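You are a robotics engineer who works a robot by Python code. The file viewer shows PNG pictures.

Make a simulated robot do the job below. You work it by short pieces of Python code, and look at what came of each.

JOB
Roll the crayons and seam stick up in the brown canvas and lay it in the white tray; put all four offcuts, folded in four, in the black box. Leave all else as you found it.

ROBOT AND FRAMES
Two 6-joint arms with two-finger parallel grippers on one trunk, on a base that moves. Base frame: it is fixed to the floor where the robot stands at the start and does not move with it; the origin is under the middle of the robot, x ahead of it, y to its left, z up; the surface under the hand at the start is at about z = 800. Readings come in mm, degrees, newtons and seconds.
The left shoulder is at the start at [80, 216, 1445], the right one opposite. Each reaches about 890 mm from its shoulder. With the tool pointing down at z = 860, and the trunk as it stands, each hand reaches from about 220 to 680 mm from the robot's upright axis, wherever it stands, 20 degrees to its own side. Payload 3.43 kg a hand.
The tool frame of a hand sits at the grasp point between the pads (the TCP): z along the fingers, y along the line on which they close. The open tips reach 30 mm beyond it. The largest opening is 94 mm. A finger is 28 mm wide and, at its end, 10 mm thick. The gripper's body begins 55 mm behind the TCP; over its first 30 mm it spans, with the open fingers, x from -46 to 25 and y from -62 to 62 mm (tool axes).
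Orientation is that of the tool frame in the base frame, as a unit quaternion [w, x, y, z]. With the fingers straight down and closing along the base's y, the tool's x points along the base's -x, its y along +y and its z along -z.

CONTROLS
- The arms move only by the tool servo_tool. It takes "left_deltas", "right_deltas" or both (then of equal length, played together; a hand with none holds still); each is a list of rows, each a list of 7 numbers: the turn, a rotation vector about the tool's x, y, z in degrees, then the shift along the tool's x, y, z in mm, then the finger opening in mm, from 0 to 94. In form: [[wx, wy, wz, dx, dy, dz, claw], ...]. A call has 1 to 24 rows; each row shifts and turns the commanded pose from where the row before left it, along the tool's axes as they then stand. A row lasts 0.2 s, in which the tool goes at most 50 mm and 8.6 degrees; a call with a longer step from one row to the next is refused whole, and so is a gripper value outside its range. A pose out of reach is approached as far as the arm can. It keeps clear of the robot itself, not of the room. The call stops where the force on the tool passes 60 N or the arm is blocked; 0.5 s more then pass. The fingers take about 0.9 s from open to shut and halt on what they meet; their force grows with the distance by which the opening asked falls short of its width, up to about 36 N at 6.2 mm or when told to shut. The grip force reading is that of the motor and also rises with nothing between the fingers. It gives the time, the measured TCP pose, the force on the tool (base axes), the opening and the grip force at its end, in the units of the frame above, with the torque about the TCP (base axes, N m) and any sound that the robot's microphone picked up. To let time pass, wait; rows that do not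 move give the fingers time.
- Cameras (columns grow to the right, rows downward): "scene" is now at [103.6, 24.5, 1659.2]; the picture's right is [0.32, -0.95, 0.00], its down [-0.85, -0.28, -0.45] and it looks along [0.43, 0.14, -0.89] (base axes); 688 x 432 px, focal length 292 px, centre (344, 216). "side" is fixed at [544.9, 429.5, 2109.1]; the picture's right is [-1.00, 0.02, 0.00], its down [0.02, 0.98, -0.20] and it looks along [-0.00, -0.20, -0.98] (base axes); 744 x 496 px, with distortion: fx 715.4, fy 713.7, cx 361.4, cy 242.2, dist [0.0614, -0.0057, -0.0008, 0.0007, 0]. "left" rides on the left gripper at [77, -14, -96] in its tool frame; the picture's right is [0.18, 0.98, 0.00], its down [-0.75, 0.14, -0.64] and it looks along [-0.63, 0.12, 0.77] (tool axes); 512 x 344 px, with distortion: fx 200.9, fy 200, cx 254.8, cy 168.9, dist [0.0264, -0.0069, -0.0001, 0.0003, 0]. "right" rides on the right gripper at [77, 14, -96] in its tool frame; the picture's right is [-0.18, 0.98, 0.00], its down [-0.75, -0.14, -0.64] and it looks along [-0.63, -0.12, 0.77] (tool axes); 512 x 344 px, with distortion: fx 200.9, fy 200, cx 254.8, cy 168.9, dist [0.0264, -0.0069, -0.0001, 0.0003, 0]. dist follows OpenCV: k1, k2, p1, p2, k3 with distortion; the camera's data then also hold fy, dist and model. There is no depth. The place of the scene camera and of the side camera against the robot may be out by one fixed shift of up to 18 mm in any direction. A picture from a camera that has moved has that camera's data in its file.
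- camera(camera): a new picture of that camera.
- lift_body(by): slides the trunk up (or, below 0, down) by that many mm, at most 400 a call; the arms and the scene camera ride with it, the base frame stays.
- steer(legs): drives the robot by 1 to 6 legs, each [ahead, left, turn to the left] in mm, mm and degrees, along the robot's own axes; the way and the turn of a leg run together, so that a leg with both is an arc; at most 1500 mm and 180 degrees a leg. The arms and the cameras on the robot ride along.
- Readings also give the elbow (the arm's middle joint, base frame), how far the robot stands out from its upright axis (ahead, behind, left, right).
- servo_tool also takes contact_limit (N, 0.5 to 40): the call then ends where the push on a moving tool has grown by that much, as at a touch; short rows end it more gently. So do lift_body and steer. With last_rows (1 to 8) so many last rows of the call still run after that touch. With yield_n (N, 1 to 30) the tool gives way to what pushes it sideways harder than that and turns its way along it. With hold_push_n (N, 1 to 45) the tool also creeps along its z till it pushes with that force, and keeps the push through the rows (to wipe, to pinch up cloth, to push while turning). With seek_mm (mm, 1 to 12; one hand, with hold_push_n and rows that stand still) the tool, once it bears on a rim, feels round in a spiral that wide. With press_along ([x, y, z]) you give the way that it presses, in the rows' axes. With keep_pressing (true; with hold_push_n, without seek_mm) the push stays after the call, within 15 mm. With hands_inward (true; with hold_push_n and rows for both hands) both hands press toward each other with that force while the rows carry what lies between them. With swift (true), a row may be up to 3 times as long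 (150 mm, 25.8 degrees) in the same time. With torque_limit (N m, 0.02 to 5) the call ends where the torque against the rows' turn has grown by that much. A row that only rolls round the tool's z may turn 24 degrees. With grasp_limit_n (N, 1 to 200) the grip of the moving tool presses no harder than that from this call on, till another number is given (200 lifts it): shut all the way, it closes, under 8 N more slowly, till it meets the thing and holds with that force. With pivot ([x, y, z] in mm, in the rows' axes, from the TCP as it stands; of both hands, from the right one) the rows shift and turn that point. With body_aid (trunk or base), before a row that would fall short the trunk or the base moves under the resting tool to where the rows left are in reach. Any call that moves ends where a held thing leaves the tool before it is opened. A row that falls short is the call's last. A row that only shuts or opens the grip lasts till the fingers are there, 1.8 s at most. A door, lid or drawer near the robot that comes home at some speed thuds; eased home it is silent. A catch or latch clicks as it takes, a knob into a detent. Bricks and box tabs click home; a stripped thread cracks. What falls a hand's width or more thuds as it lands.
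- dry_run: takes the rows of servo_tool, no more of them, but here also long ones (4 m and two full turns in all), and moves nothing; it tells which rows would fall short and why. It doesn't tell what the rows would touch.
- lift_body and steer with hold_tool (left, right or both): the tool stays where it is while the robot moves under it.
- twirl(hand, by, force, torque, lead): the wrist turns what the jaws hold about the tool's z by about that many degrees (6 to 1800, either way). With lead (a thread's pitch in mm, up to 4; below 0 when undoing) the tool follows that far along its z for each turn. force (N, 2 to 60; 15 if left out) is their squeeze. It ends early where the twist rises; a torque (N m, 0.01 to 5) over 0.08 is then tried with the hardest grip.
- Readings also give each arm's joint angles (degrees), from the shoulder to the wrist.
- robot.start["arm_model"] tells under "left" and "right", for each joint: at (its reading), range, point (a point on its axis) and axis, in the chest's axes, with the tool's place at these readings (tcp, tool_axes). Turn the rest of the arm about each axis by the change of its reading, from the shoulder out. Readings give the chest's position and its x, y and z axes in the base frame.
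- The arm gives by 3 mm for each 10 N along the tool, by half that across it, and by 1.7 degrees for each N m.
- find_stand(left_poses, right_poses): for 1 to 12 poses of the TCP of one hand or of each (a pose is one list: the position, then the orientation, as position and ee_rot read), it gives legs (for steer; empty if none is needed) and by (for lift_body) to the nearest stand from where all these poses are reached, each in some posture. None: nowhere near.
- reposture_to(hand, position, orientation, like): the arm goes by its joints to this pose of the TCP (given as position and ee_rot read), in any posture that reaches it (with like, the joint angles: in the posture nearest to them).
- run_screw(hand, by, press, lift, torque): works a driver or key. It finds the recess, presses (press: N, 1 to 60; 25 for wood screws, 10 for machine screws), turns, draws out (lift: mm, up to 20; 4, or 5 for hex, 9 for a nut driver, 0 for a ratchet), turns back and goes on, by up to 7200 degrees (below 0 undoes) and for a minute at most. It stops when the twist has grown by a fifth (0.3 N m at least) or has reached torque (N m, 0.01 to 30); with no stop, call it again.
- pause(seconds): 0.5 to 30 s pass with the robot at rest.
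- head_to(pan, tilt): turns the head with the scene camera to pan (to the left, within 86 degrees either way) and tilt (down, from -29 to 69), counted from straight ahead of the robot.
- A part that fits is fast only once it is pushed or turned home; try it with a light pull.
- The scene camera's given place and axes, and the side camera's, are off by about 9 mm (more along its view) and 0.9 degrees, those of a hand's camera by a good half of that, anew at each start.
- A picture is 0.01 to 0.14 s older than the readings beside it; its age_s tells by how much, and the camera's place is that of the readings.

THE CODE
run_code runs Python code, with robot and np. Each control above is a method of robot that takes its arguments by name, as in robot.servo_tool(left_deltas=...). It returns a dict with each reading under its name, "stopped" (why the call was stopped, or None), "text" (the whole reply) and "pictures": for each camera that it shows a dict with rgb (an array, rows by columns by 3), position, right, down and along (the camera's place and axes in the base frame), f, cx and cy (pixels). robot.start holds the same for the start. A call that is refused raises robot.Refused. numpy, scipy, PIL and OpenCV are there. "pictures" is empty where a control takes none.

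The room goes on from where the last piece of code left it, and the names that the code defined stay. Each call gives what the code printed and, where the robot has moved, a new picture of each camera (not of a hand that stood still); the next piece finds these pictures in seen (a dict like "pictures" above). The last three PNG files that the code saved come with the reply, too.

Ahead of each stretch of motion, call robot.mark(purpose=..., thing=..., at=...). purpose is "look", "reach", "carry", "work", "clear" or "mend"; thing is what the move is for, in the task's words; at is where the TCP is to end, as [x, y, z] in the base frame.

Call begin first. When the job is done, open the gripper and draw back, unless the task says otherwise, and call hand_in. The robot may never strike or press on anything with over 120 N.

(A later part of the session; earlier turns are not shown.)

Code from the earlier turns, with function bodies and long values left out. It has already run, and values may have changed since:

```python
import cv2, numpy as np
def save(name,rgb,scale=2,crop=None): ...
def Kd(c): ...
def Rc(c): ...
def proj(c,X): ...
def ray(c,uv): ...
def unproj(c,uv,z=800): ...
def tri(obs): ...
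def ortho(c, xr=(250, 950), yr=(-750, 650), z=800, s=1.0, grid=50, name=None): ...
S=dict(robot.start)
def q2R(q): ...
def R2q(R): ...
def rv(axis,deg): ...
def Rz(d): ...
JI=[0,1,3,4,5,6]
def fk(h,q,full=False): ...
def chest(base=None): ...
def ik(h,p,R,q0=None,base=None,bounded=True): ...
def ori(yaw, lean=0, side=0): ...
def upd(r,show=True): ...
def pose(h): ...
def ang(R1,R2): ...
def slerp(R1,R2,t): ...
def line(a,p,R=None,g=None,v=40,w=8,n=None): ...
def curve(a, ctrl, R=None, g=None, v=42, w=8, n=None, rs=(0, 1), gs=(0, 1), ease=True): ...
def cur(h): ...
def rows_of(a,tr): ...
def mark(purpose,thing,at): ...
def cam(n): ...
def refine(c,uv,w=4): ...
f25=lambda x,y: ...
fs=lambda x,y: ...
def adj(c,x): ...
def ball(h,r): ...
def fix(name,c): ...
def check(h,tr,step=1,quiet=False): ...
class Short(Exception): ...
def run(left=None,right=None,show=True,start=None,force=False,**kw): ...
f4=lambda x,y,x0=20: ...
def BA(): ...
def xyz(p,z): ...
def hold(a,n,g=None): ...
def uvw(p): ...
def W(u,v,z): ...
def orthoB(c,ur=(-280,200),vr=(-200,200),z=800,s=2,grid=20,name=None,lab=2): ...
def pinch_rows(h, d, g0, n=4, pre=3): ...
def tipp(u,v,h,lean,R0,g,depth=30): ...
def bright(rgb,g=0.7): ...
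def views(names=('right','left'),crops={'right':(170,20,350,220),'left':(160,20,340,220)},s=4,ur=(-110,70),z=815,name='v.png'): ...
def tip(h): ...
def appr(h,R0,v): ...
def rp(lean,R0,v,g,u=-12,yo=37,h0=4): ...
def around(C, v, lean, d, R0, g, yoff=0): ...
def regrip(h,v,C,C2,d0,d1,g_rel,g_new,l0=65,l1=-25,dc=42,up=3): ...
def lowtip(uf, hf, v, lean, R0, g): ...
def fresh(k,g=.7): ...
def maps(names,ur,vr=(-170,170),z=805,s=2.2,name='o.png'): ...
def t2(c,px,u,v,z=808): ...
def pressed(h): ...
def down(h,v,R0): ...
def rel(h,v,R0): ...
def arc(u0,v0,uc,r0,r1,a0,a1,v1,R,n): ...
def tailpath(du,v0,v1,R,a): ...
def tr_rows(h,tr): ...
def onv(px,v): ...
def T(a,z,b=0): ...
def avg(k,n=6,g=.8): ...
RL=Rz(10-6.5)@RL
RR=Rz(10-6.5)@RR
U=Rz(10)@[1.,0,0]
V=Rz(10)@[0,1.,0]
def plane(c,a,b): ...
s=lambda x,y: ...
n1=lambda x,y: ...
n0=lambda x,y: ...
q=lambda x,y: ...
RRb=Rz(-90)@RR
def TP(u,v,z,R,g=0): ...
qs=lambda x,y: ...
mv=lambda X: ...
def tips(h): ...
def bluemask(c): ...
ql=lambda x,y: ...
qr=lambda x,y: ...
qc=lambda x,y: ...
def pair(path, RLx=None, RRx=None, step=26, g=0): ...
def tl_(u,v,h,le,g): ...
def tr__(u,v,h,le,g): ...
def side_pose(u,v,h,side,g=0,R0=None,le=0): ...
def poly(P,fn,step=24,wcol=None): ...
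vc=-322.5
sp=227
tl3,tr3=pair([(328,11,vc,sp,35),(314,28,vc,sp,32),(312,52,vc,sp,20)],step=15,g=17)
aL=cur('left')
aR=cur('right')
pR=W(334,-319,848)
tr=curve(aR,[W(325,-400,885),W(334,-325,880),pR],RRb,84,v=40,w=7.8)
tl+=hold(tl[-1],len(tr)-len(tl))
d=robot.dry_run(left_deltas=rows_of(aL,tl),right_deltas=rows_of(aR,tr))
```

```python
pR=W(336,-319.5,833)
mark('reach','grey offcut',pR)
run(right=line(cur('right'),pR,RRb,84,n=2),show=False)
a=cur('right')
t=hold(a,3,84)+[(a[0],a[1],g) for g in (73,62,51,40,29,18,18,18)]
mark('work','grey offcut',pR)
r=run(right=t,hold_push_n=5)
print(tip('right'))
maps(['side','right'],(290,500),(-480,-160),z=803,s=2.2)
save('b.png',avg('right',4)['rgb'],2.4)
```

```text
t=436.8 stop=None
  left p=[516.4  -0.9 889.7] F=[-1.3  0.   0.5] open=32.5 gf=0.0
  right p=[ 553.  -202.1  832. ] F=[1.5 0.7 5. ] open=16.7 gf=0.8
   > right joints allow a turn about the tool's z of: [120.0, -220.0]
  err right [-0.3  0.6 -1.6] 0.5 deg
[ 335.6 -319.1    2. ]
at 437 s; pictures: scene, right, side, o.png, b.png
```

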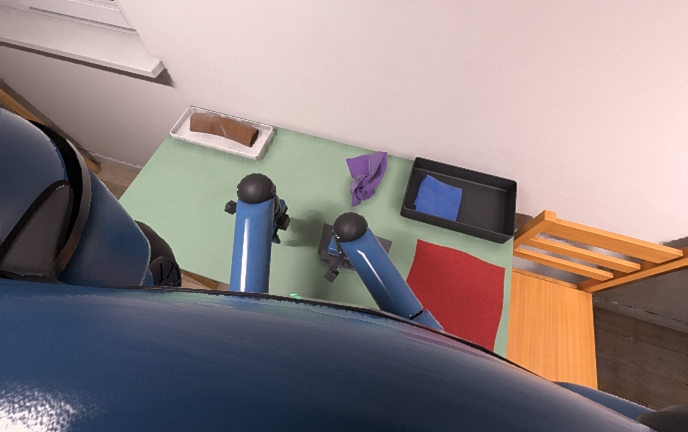

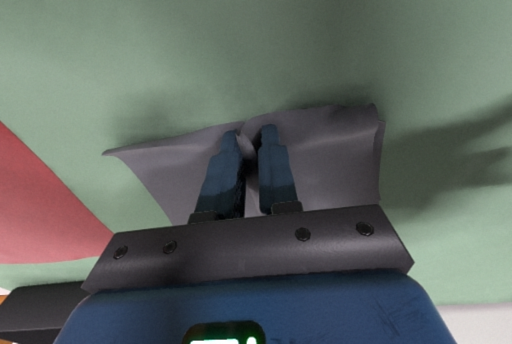

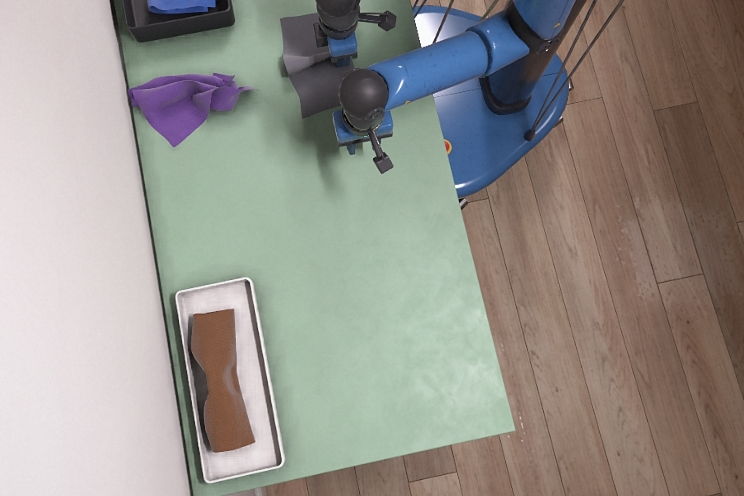

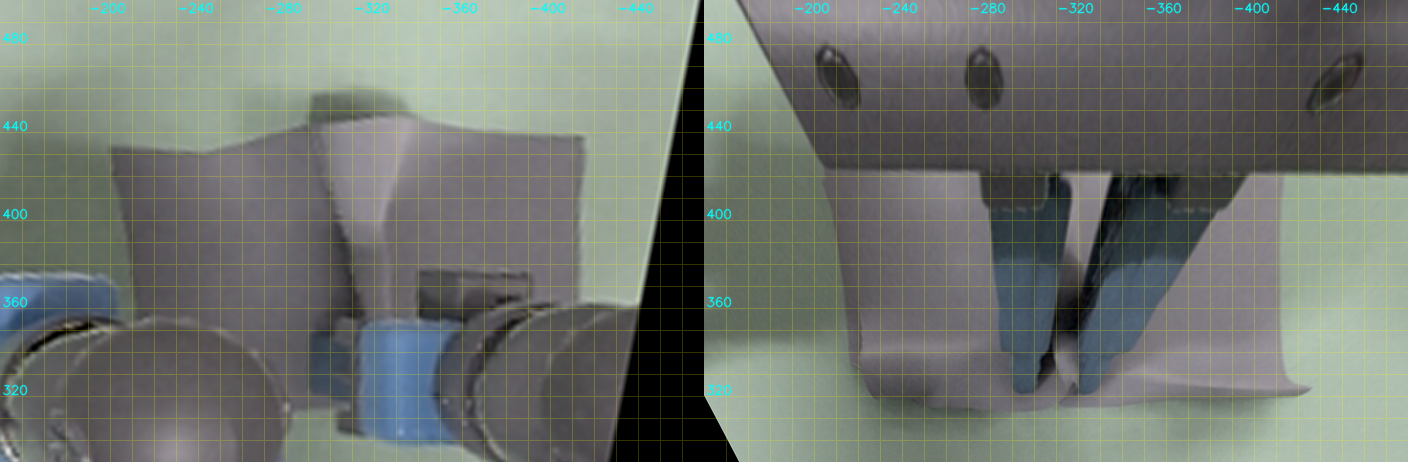

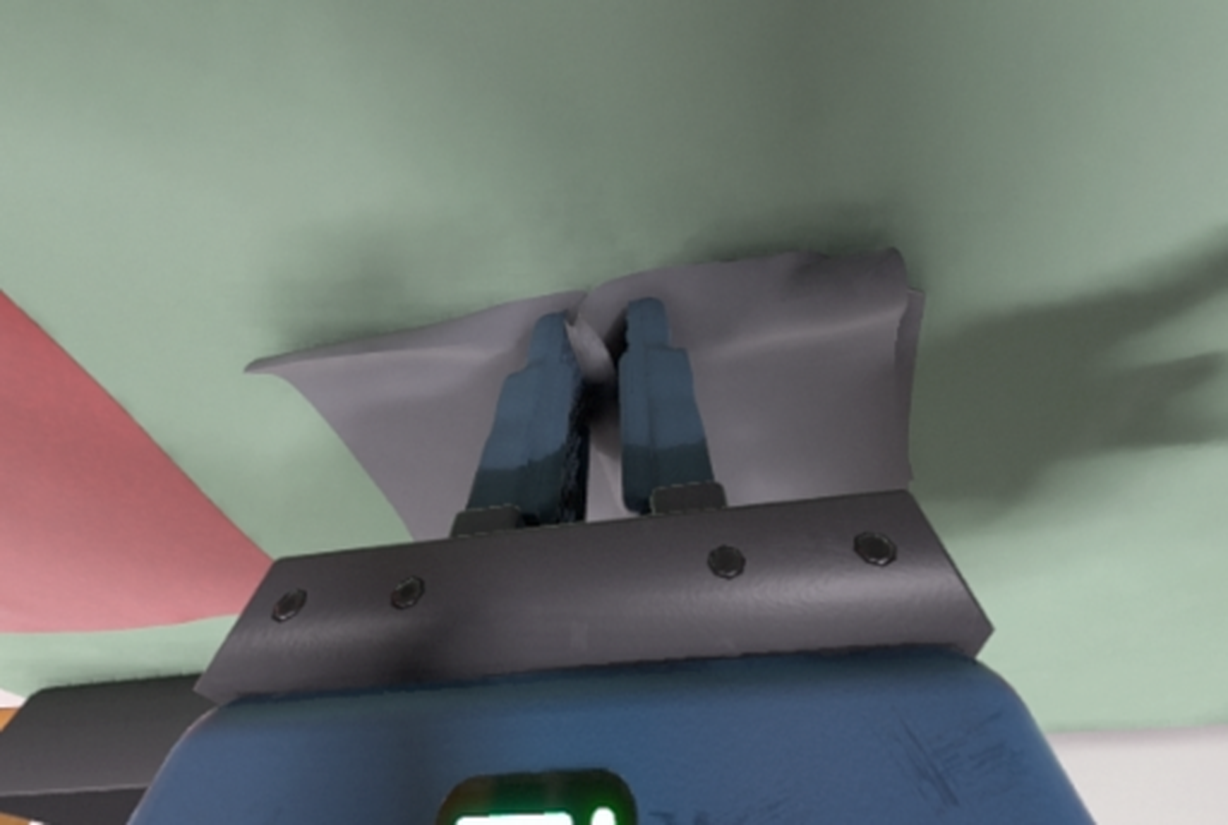

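```python
a=pressed('right')
t=line(a,W(338,-319,840),RRb,38,n=2)+[ (W(340,-319,841),RRb,42)]
t+=line(t[-1],W(380,-318,840),RRb,42,n=3)
t+=line(t[-1],W(382,-318,833),RRb,42,n=2)
mark('reach','grey offcut',t[-1][0])
r=run(right=t,start={'right':a})
maps(['side','right'],(290,500),(-480,-160),z=803,s=2.2)
save('b.png',avg('right',4)['rgb'],2.4)
```

```text
t=439.4 stop=None
  left p=[516.5  -1.  889.7] F=[-1.4  0.1  0.5] open=32.5 gf=0.1
  right p=[ 598.2 -193.1  832.9] F=[0.3 0.7 1.1] open=42.6 gf=0.0
   > right joints allow a turn about the tool's z of: [120.0, -210.0]
  err right [-0.2 -0.3 -0.1] 0.2 deg
at 439 s; pictures: scene, right, side, o.png, b.png
```

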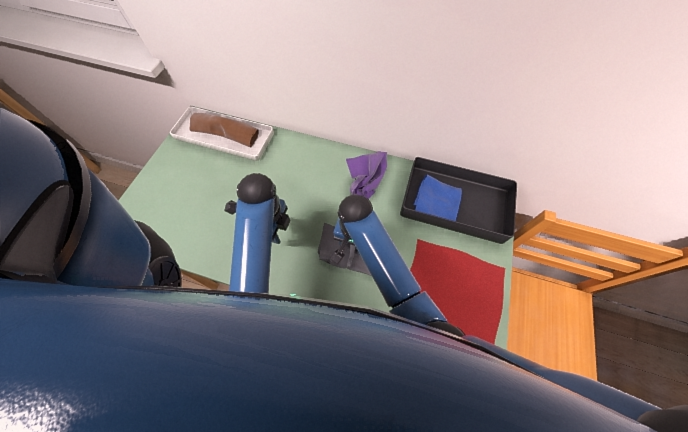

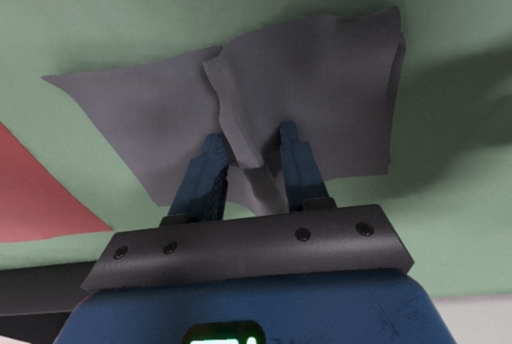

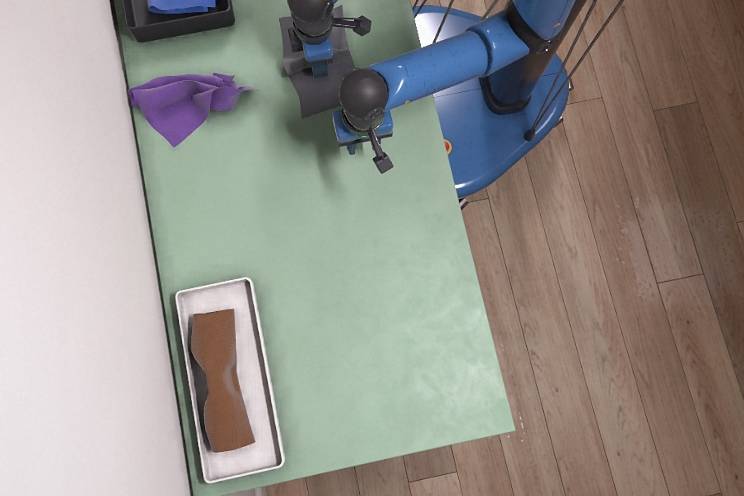

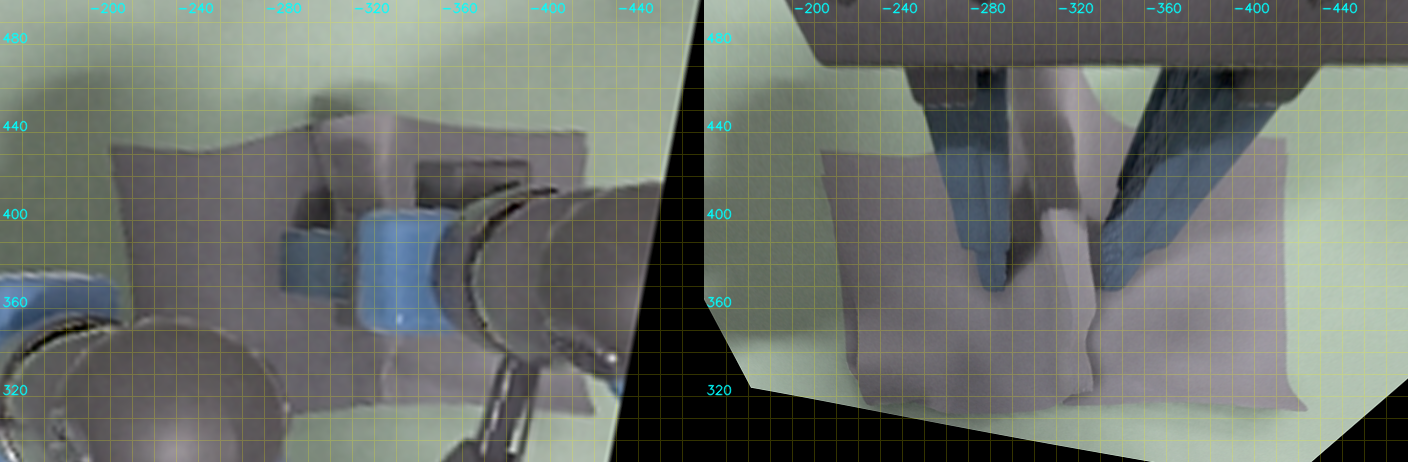

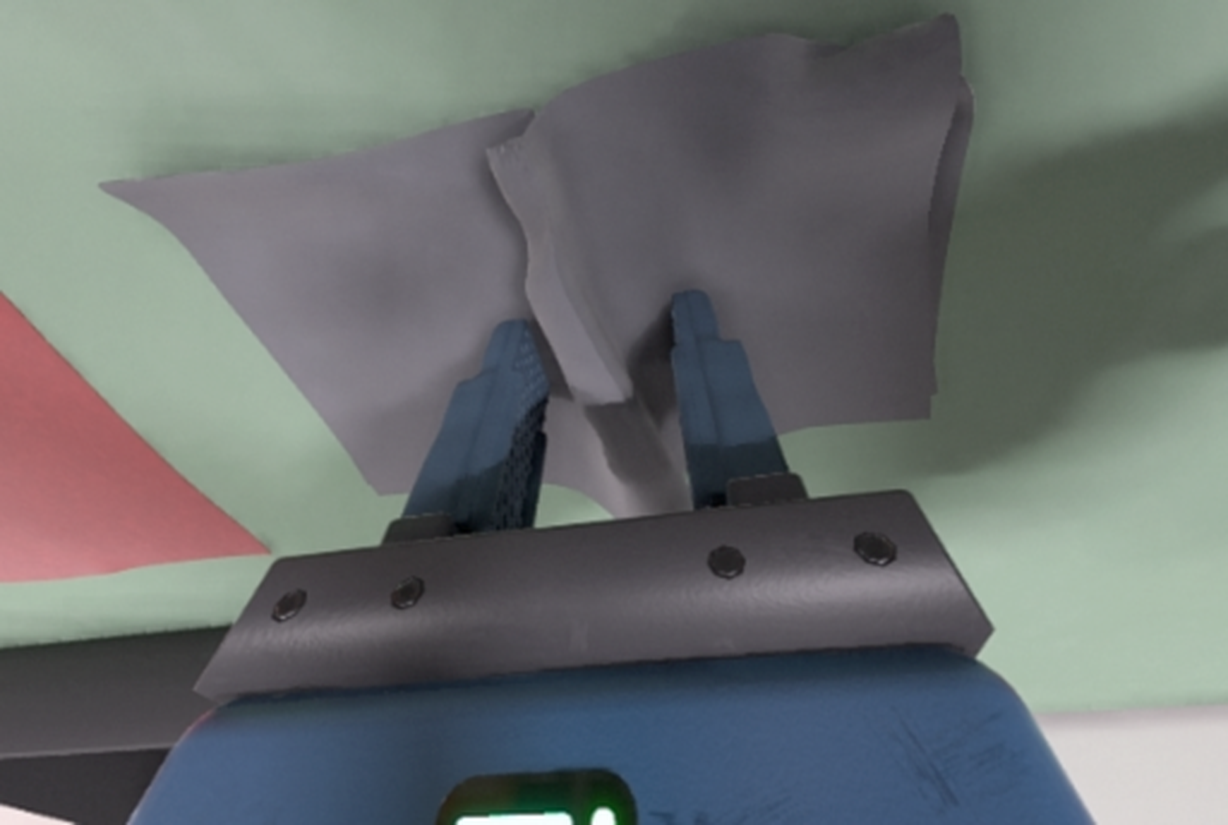

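```python
a=cur('right')
t=line(a,W(380,-320,832.7),RRb,0,n=2)+hold((W(380,-320,832.7),RRb,0),3)
mark('work','grey offcut',t[-1][0])
r=run(right=t)
P=[(380,-320,-1,0,0),(380,-322,50,0,4),(385,-335,105,0,12),(410,-380,140,0,18)]
t=poly(P,lambda u,v,h,s,le:side_pose(u,v,h,s,0,None,le),step=26)
check('right',t)
if 2<S['right_opening']<12:
    mark('work','grey offcut',t[-1][0])
    r=run(right=t)
    save('b.png',avg('right',3)['rgb'],2)
    save('a.png',avg('side',3)['rgb'],5,(230,0,400,145))
q=np.array(S['right_joint angles'])
for (u,v,h,s,le) in [(612,-712,155,0,20),(612,-712,155,0,15),(612,-712,155,10,15),(612,-712,100,0,10),(612,-712,100,10,10),(612,-712,100,10,0),(612,-670,60,20,0),(612,-622,12,30,0),(612,-622,12,30,8),(618,-622,12,35,5)]:
    p,R,_=side_pose(u,v,h,s,0,None,le);q2,e=ik('right',p,R,q);print((u,v,h,s,le),q2[JI],round(e,1))
```

```text
t=440.5 stop=None
  left p=[516.4  -1.  889.6] F=[-1.4  0.   0.6] open=32.5 gf=0.1
  right p=[ 597.  -195.1  833.4] F=[1.  2.6 1. ] open=6.1 gf=36.7
   > right joints allow a turn about the tool's z of: [120.0, -210.0]
  err right [0.2 0.1 0.7] 0.3 deg
check right n 7 err 0.0 jump 6 end [ -42.9    4.2  115.9  -12.7 -106.3   37.9] J6min -106 J4min 88
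t=442.6 stop=None
  left p=[516.5  -0.8 889.5] F=[-2.3  0.3  0.5] open=32.5 gf=0.1
  right p=[ 626.5 -250.7  972.6] F=[ 0.7  1.7 -0.7] open=6.1 gf=35.4
   > right joints allow a turn about the tool's z of: [130.0, -210.0]
  err right [-1.1 -0.1  0.1] 0.3 deg
(612, -712, 155, 0, 20) [ 11.2  20.6  95.6   3.8 -96.5 -10. ] 0.0
(612, -712, 155, 0, 15) [  10.8   23.8   91.7    2.8 -100.8   -9.7] 0.0
(612, -712, 155, 10, 15) [  6.1  22.8  92.7  -8.1 -99.3  -9.7] 0.0
(612, -712, 100, 0, 10) [ 10.3  25.   80.5   1.8 -95.7  -9.9] 0.0
(612, -712, 100, 10, 10) [  5.8  24.   81.5  -8.8 -94.4  -8. ] 0.0
(612, -712, 100, 10, 0) [   5.3   31.1   70.5  -10.1 -100.5   -7.1] 0.0
(612, -670, 60, 20, 0) [ -3.4  30.8  61.9 -20.  -93.8   2.4] 0.0
(612, -622, 12, 30, 0) [-12.3  37.4  38.3 -29.4 -83.7  17.9] 0.0
(612, -622, 12, 30, 8) [-13.   28.8  53.  -31.3 -81.7  15.6] 0.0
(618, -622, 12, 35, 5) [-14.4  35.6  39.4 -35.6 -81.1  20.6] 0.0
at 444 s; pictures: scene, right, side, b.png, a.png
```

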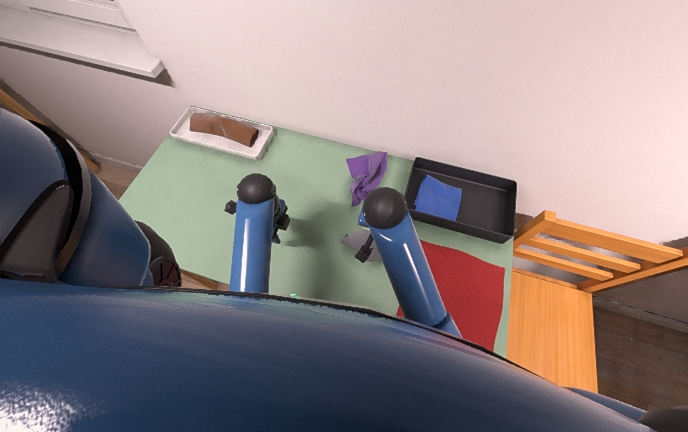

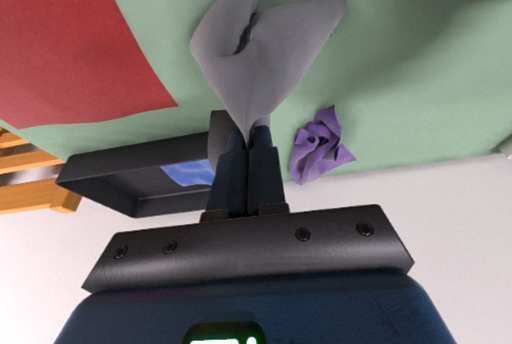

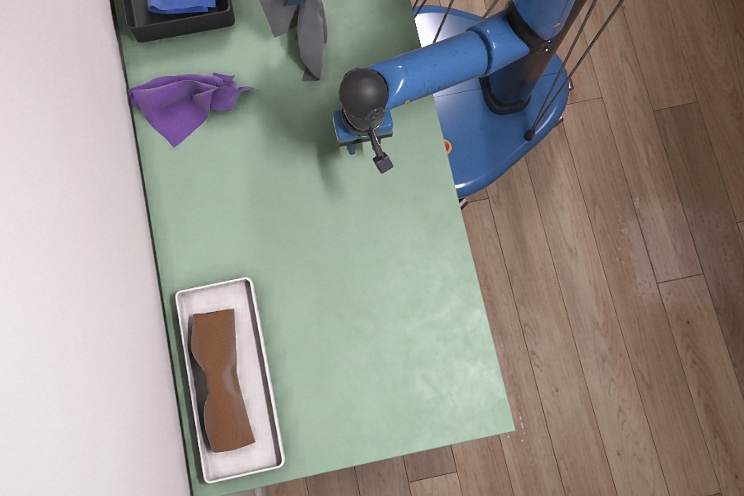

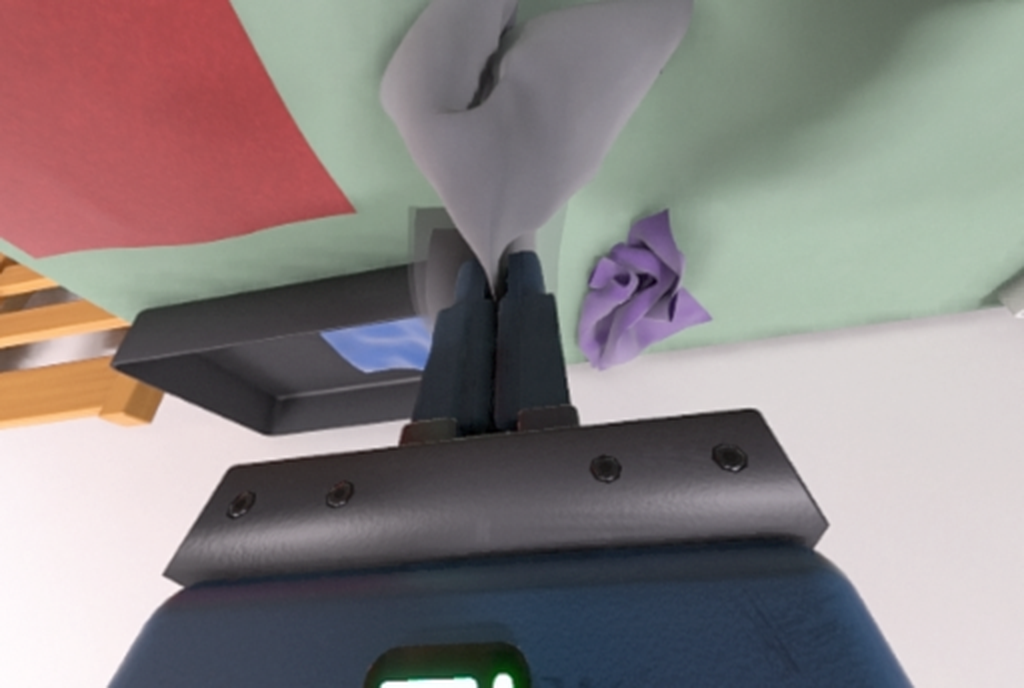

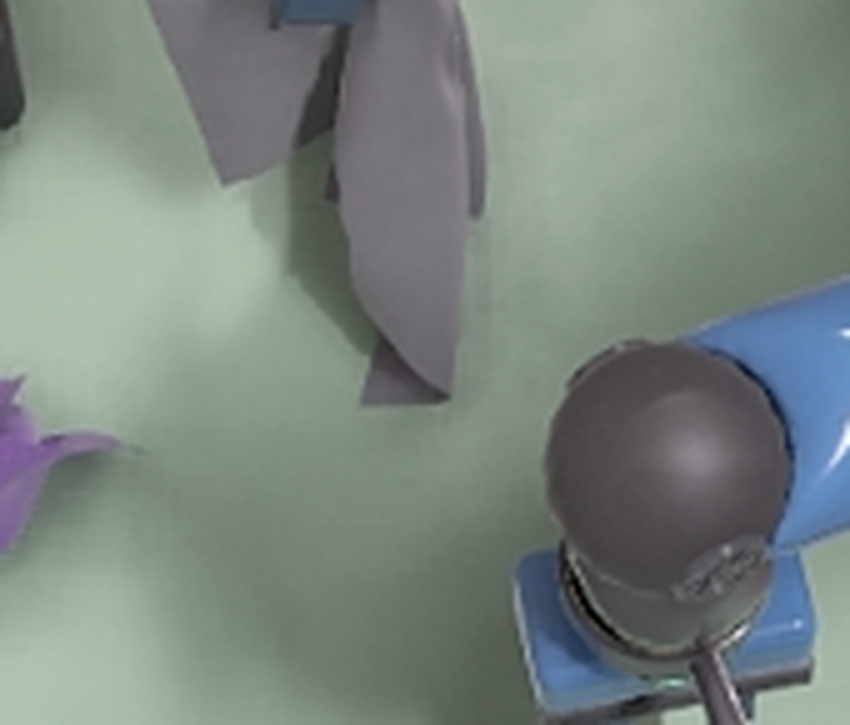

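```python
save('a.png',avg('left',4)['rgb'],2.4)
save('b.png',avg('scene',6)['rgb'],7,(320,185,440,300))
c=avg('side',6);save('c.png',c['rgb'],9,(240,0,360,100))
print(tip('right'))
for px in [(320,79),(302,81),(275,37),(326,43),(296,40)]:
    print(px,[np.round(uvw(unproj(c,[px],z)[0])[0]) for z in (800,850,900)])
```

```text
[ 408.9 -379.9  144.1]
(320, 79) [array([ 383., -284.,  800.]), array([ 385., -262.,  850.]), array([ 387., -239.,  900.])]
(302, 81) [array([ 419., -287.,  800.]), array([ 419., -264.,  850.]), array([ 420., -241.,  900.])]
(275, 37) [array([ 454., -389.,  800.]), array([ 453., -362.,  850.]), array([ 452., -336.,  900.])]
(326, 43) [array([ 357., -357.,  800.]), array([ 360., -331.,  850.]), array([ 363., -306.,  900.])]
(296, 40) [array([ 414., -374.,  800.]), array([ 415., -348.,  850.]), array([ 416., -322.,  900.])]
at 444 s; pictures: a.png, b.png, c.png
```

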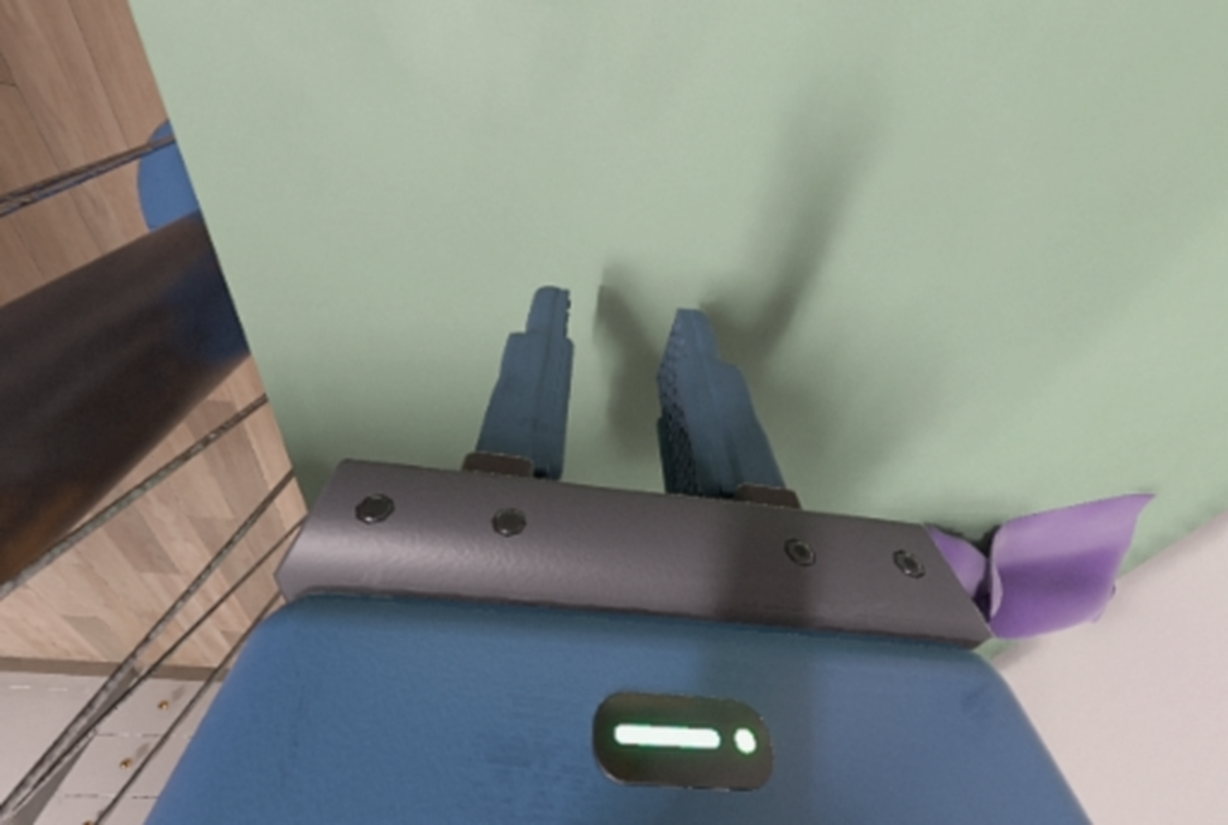

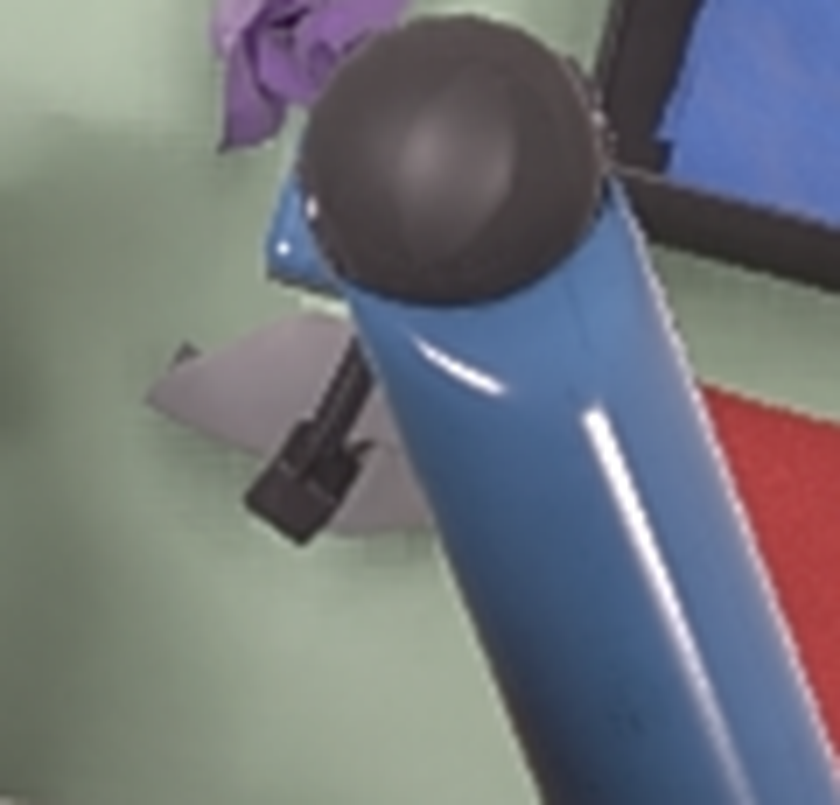

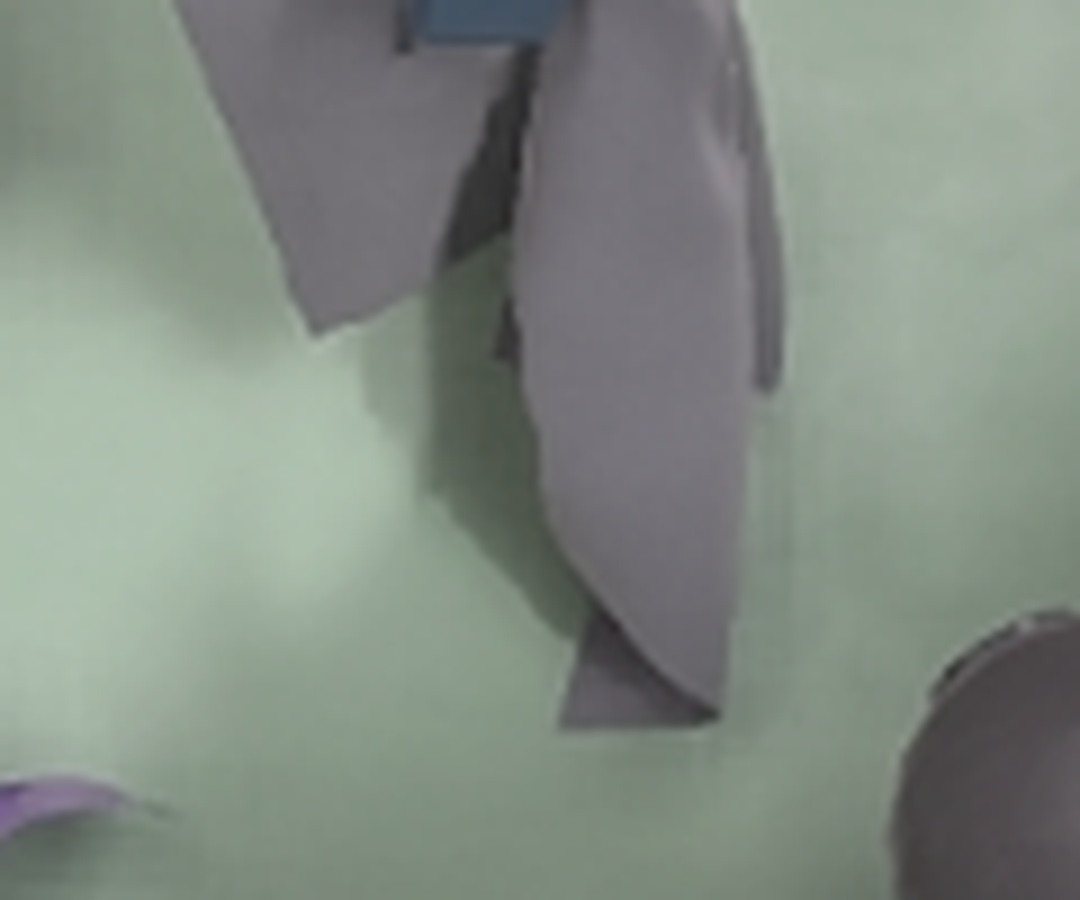

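```python
cs={k:avg(k,4) for k in ['scene','side','right']}
tp=tips('right')[0]
for nm,obs in [('lobe',[('side',(320,79.5)),('scene',(341,242))]),('corner',[('side',(302,81)),('scene',(346.5,234))]),('lobe2',[('side',(320,79.5)),('right',(345,3))])]:
    X,e=tri([(cs[k],np.array(px,float)) for k,px in obs]);print(nm,uvw(X)[0],e,np.linalg.norm(X-tp),proj(cs['right'],X))
for z in (840,860,880,900):
    X=unproj(cs['side'],[(275,37)],z)[0];print(z,uvw(X)[0],proj(cs['right'],X),np.linalg.norm(X-tp))
save('b.png',cs['right']['rgb'],5,(170,0,370,190))
```

```text
lobe [ 385.3 -283.9  801.7] [array([-1. , -0.5]), array([-0.6,  0.5])] 173.30899299272653 [[340.1  -2.3]]
corner [ 419.7 -291.   793. ] [array([-0.5, -0.3]), array([-0.3,  0.2])] 175.62085569527943 [[326.  34.]]
lobe2 [ 385.6 -280.2  809.3] [array([-1. , -0.4]), array([ 1.4, -2.8])] 169.2748838333315 [[346.4   0.2]]
840 [ 453.4 -367.5  840. ] [[266.4  98.3]] 113.88701124809799
860 [ 453.1 -356.8  860. ] [[277.  107.8]] 97.7532145538493
880 [ 452.8 -346.2  880. ] [[288.8 118.3]] 84.66359277280195
900 [ 452.4 -335.5  900. ] [[302. 130.]] 76.2033482715046
at 444 s; pictures: b.png
```

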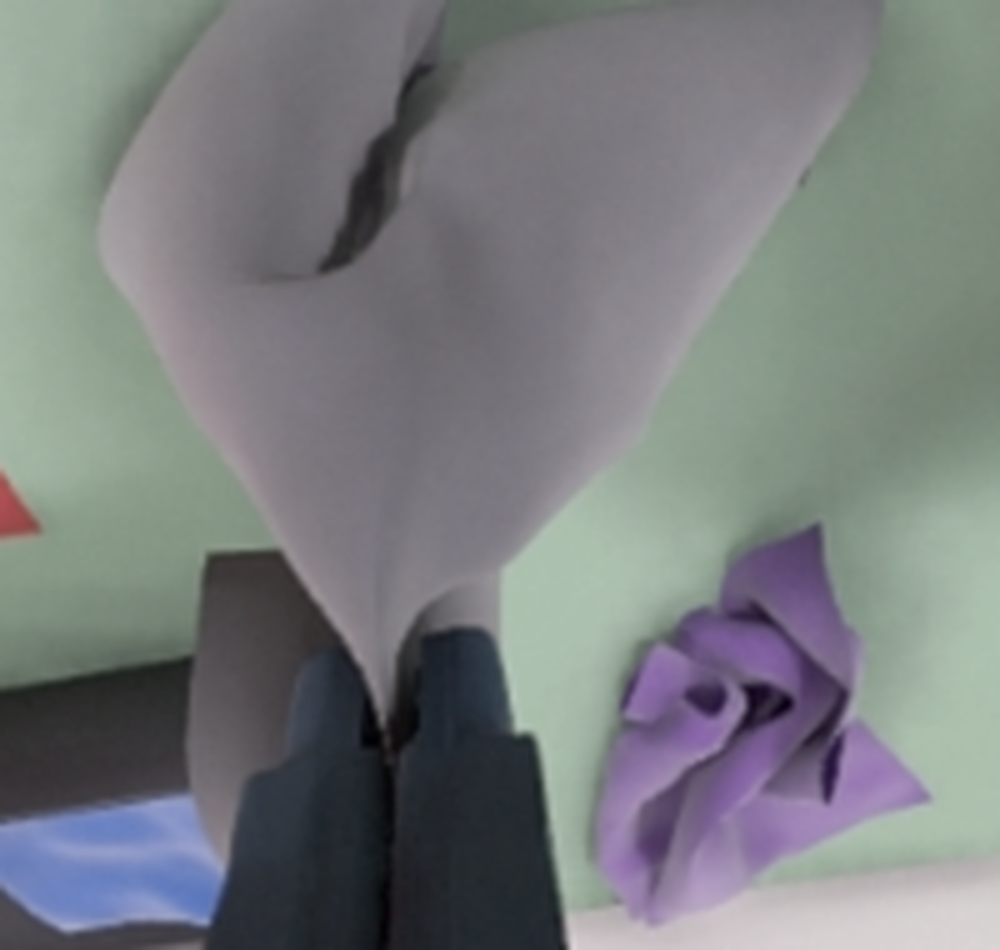

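```python
def HP(u,v,z,R0,side=0,le=0,g=0,yaw=0):
    # tips at (u,v,z); side>0: hand leans left; le>0: hand leans toward the robot
    R=Rz(yaw)@rv(U,-side)@rv(V,-le)@R0
    return (W(u,v,z)-30*R[:,2],R,g)
mark('mend','grey offcut',pose('right')[0]+[0,0,80])
r=upd(robot.lift_body(by=80))
aL=cur('left');aR=cur('right')
eR=HP(430,-410,1060,RR,-30,15,0)
eL=HP(420,-280,975,RL,65,10,40)
tr=curve(aR,[eR[0]],eR[1],0,w=7.5)
tl=curve(aL,[W(380,-170,985),eL[0]],eL[1],40,n=len(tr))
check('right',tr);check('left',tl)
d=robot.dry_run(left_deltas=rows_of(aL,tl),right_deltas=rows_of(aR,tr));print(d['text'],len(tr))
```

```text
t=445.3 stop=None
  left p=[516.4  -1.  969.8] F=[-1.9  0.   1.1] open=32.5 gf=0.0
  right p=[ 626.1 -251.3 1051.8] F=[-0.4 -1.2  0.6] open=6.1 gf=35.9
check right n 12 err 0.0 jump 9 end [-18.7  -2.3 125.2  22.1 -96.7 -59.4] J6min -104 J4min 118
check left n 12 err 0.0 jump 6 end [  21.7   -4.2   93.3   64.9  -99.5 -100. ] J6min -110 J4min 93
every row is in reach 12
at 446 s; pictures: scene, right, left, side
```

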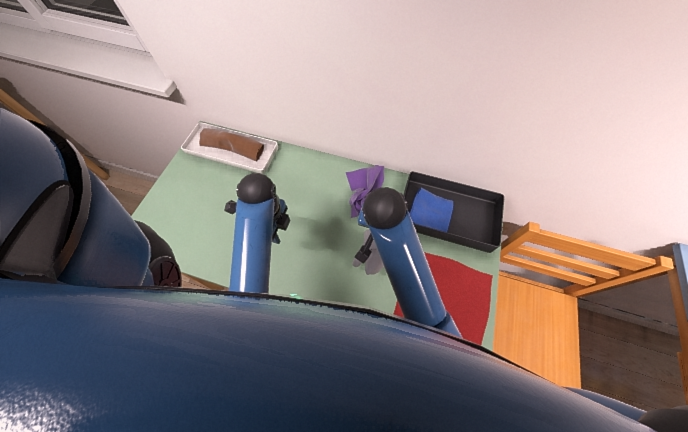

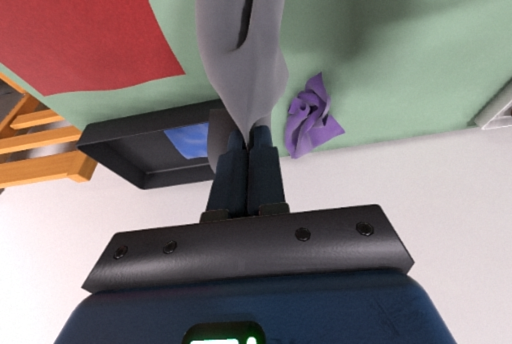

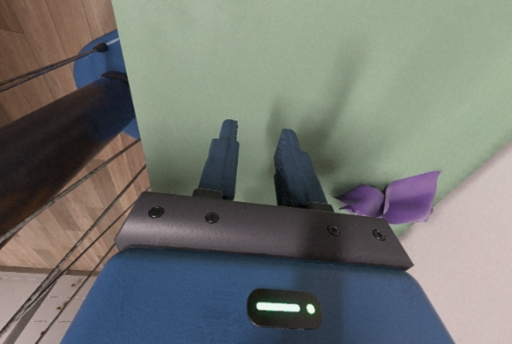

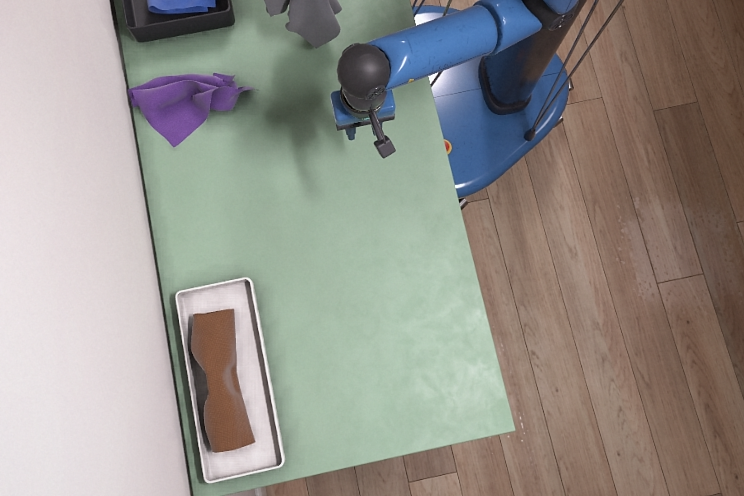

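```python
eR=HP(430,-325,1060,RR,-30,15,0)
eL=HP(425,-200,975,RL,68,5,40)
tr=curve(aR,[eR[0]],eR[1],0,w=7.5)
tl=curve(aL,[W(380,-120,985),eL[0]],eL[1],40,n=len(tr))
check('right',tr);check('left',tl)
d=robot.dry_run(left_deltas=rows_of(aL,tl),right_deltas=rows_of(aR,tr));print(d['text'],len(tr))
if 'short' not in d['text']:
    mark('mend','grey offcut',eL[0])
    r=run(left=tl,right=tr)
    cs={k:avg(k,4) for k in ['scene','side','left','right']}
    save('a.png',cs['left']['rgb'],2.4)
    save('b.png',cs['side']['rgb'],6,(220,0,400,130))
    save('c.png',cs['scene']['rgb'],6,(270,150,440,300))
```

```text
check right n 12 err 0.0 jump 8 end [-32.1   3.2 118.9  15.7 -92.3 -48.9] J6min -104 J4min 117
check left n 12 err 0.0 jump 6 end [  32.3    6.2   79.7   64.  -113.2 -106.9] J6min -115 J4min 80
every row is in reach 12
t=449.9 stop=None
  left p=[612.3 -41.9 985.9] F=[-1.  -0.6  0.2] open=38.4 gf=0.2
  right p=[ 641.9 -206.4 1085.6] F=[ 1.   1.6 -0.9] open=5.9 gf=36.3
   > left joints allow a turn about the tool's z of: [60.0, -280.0]
   > right joints allow a turn about the tool's z of: [220.0, -120.0]
  err left [-0.6  0.4 -0.3] 0.4 deg
  err right [0.1 0.6 0.5] 0.4 deg
at 451 s; pictures: scene, right, left, side, a.png, b.png, c.png
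```

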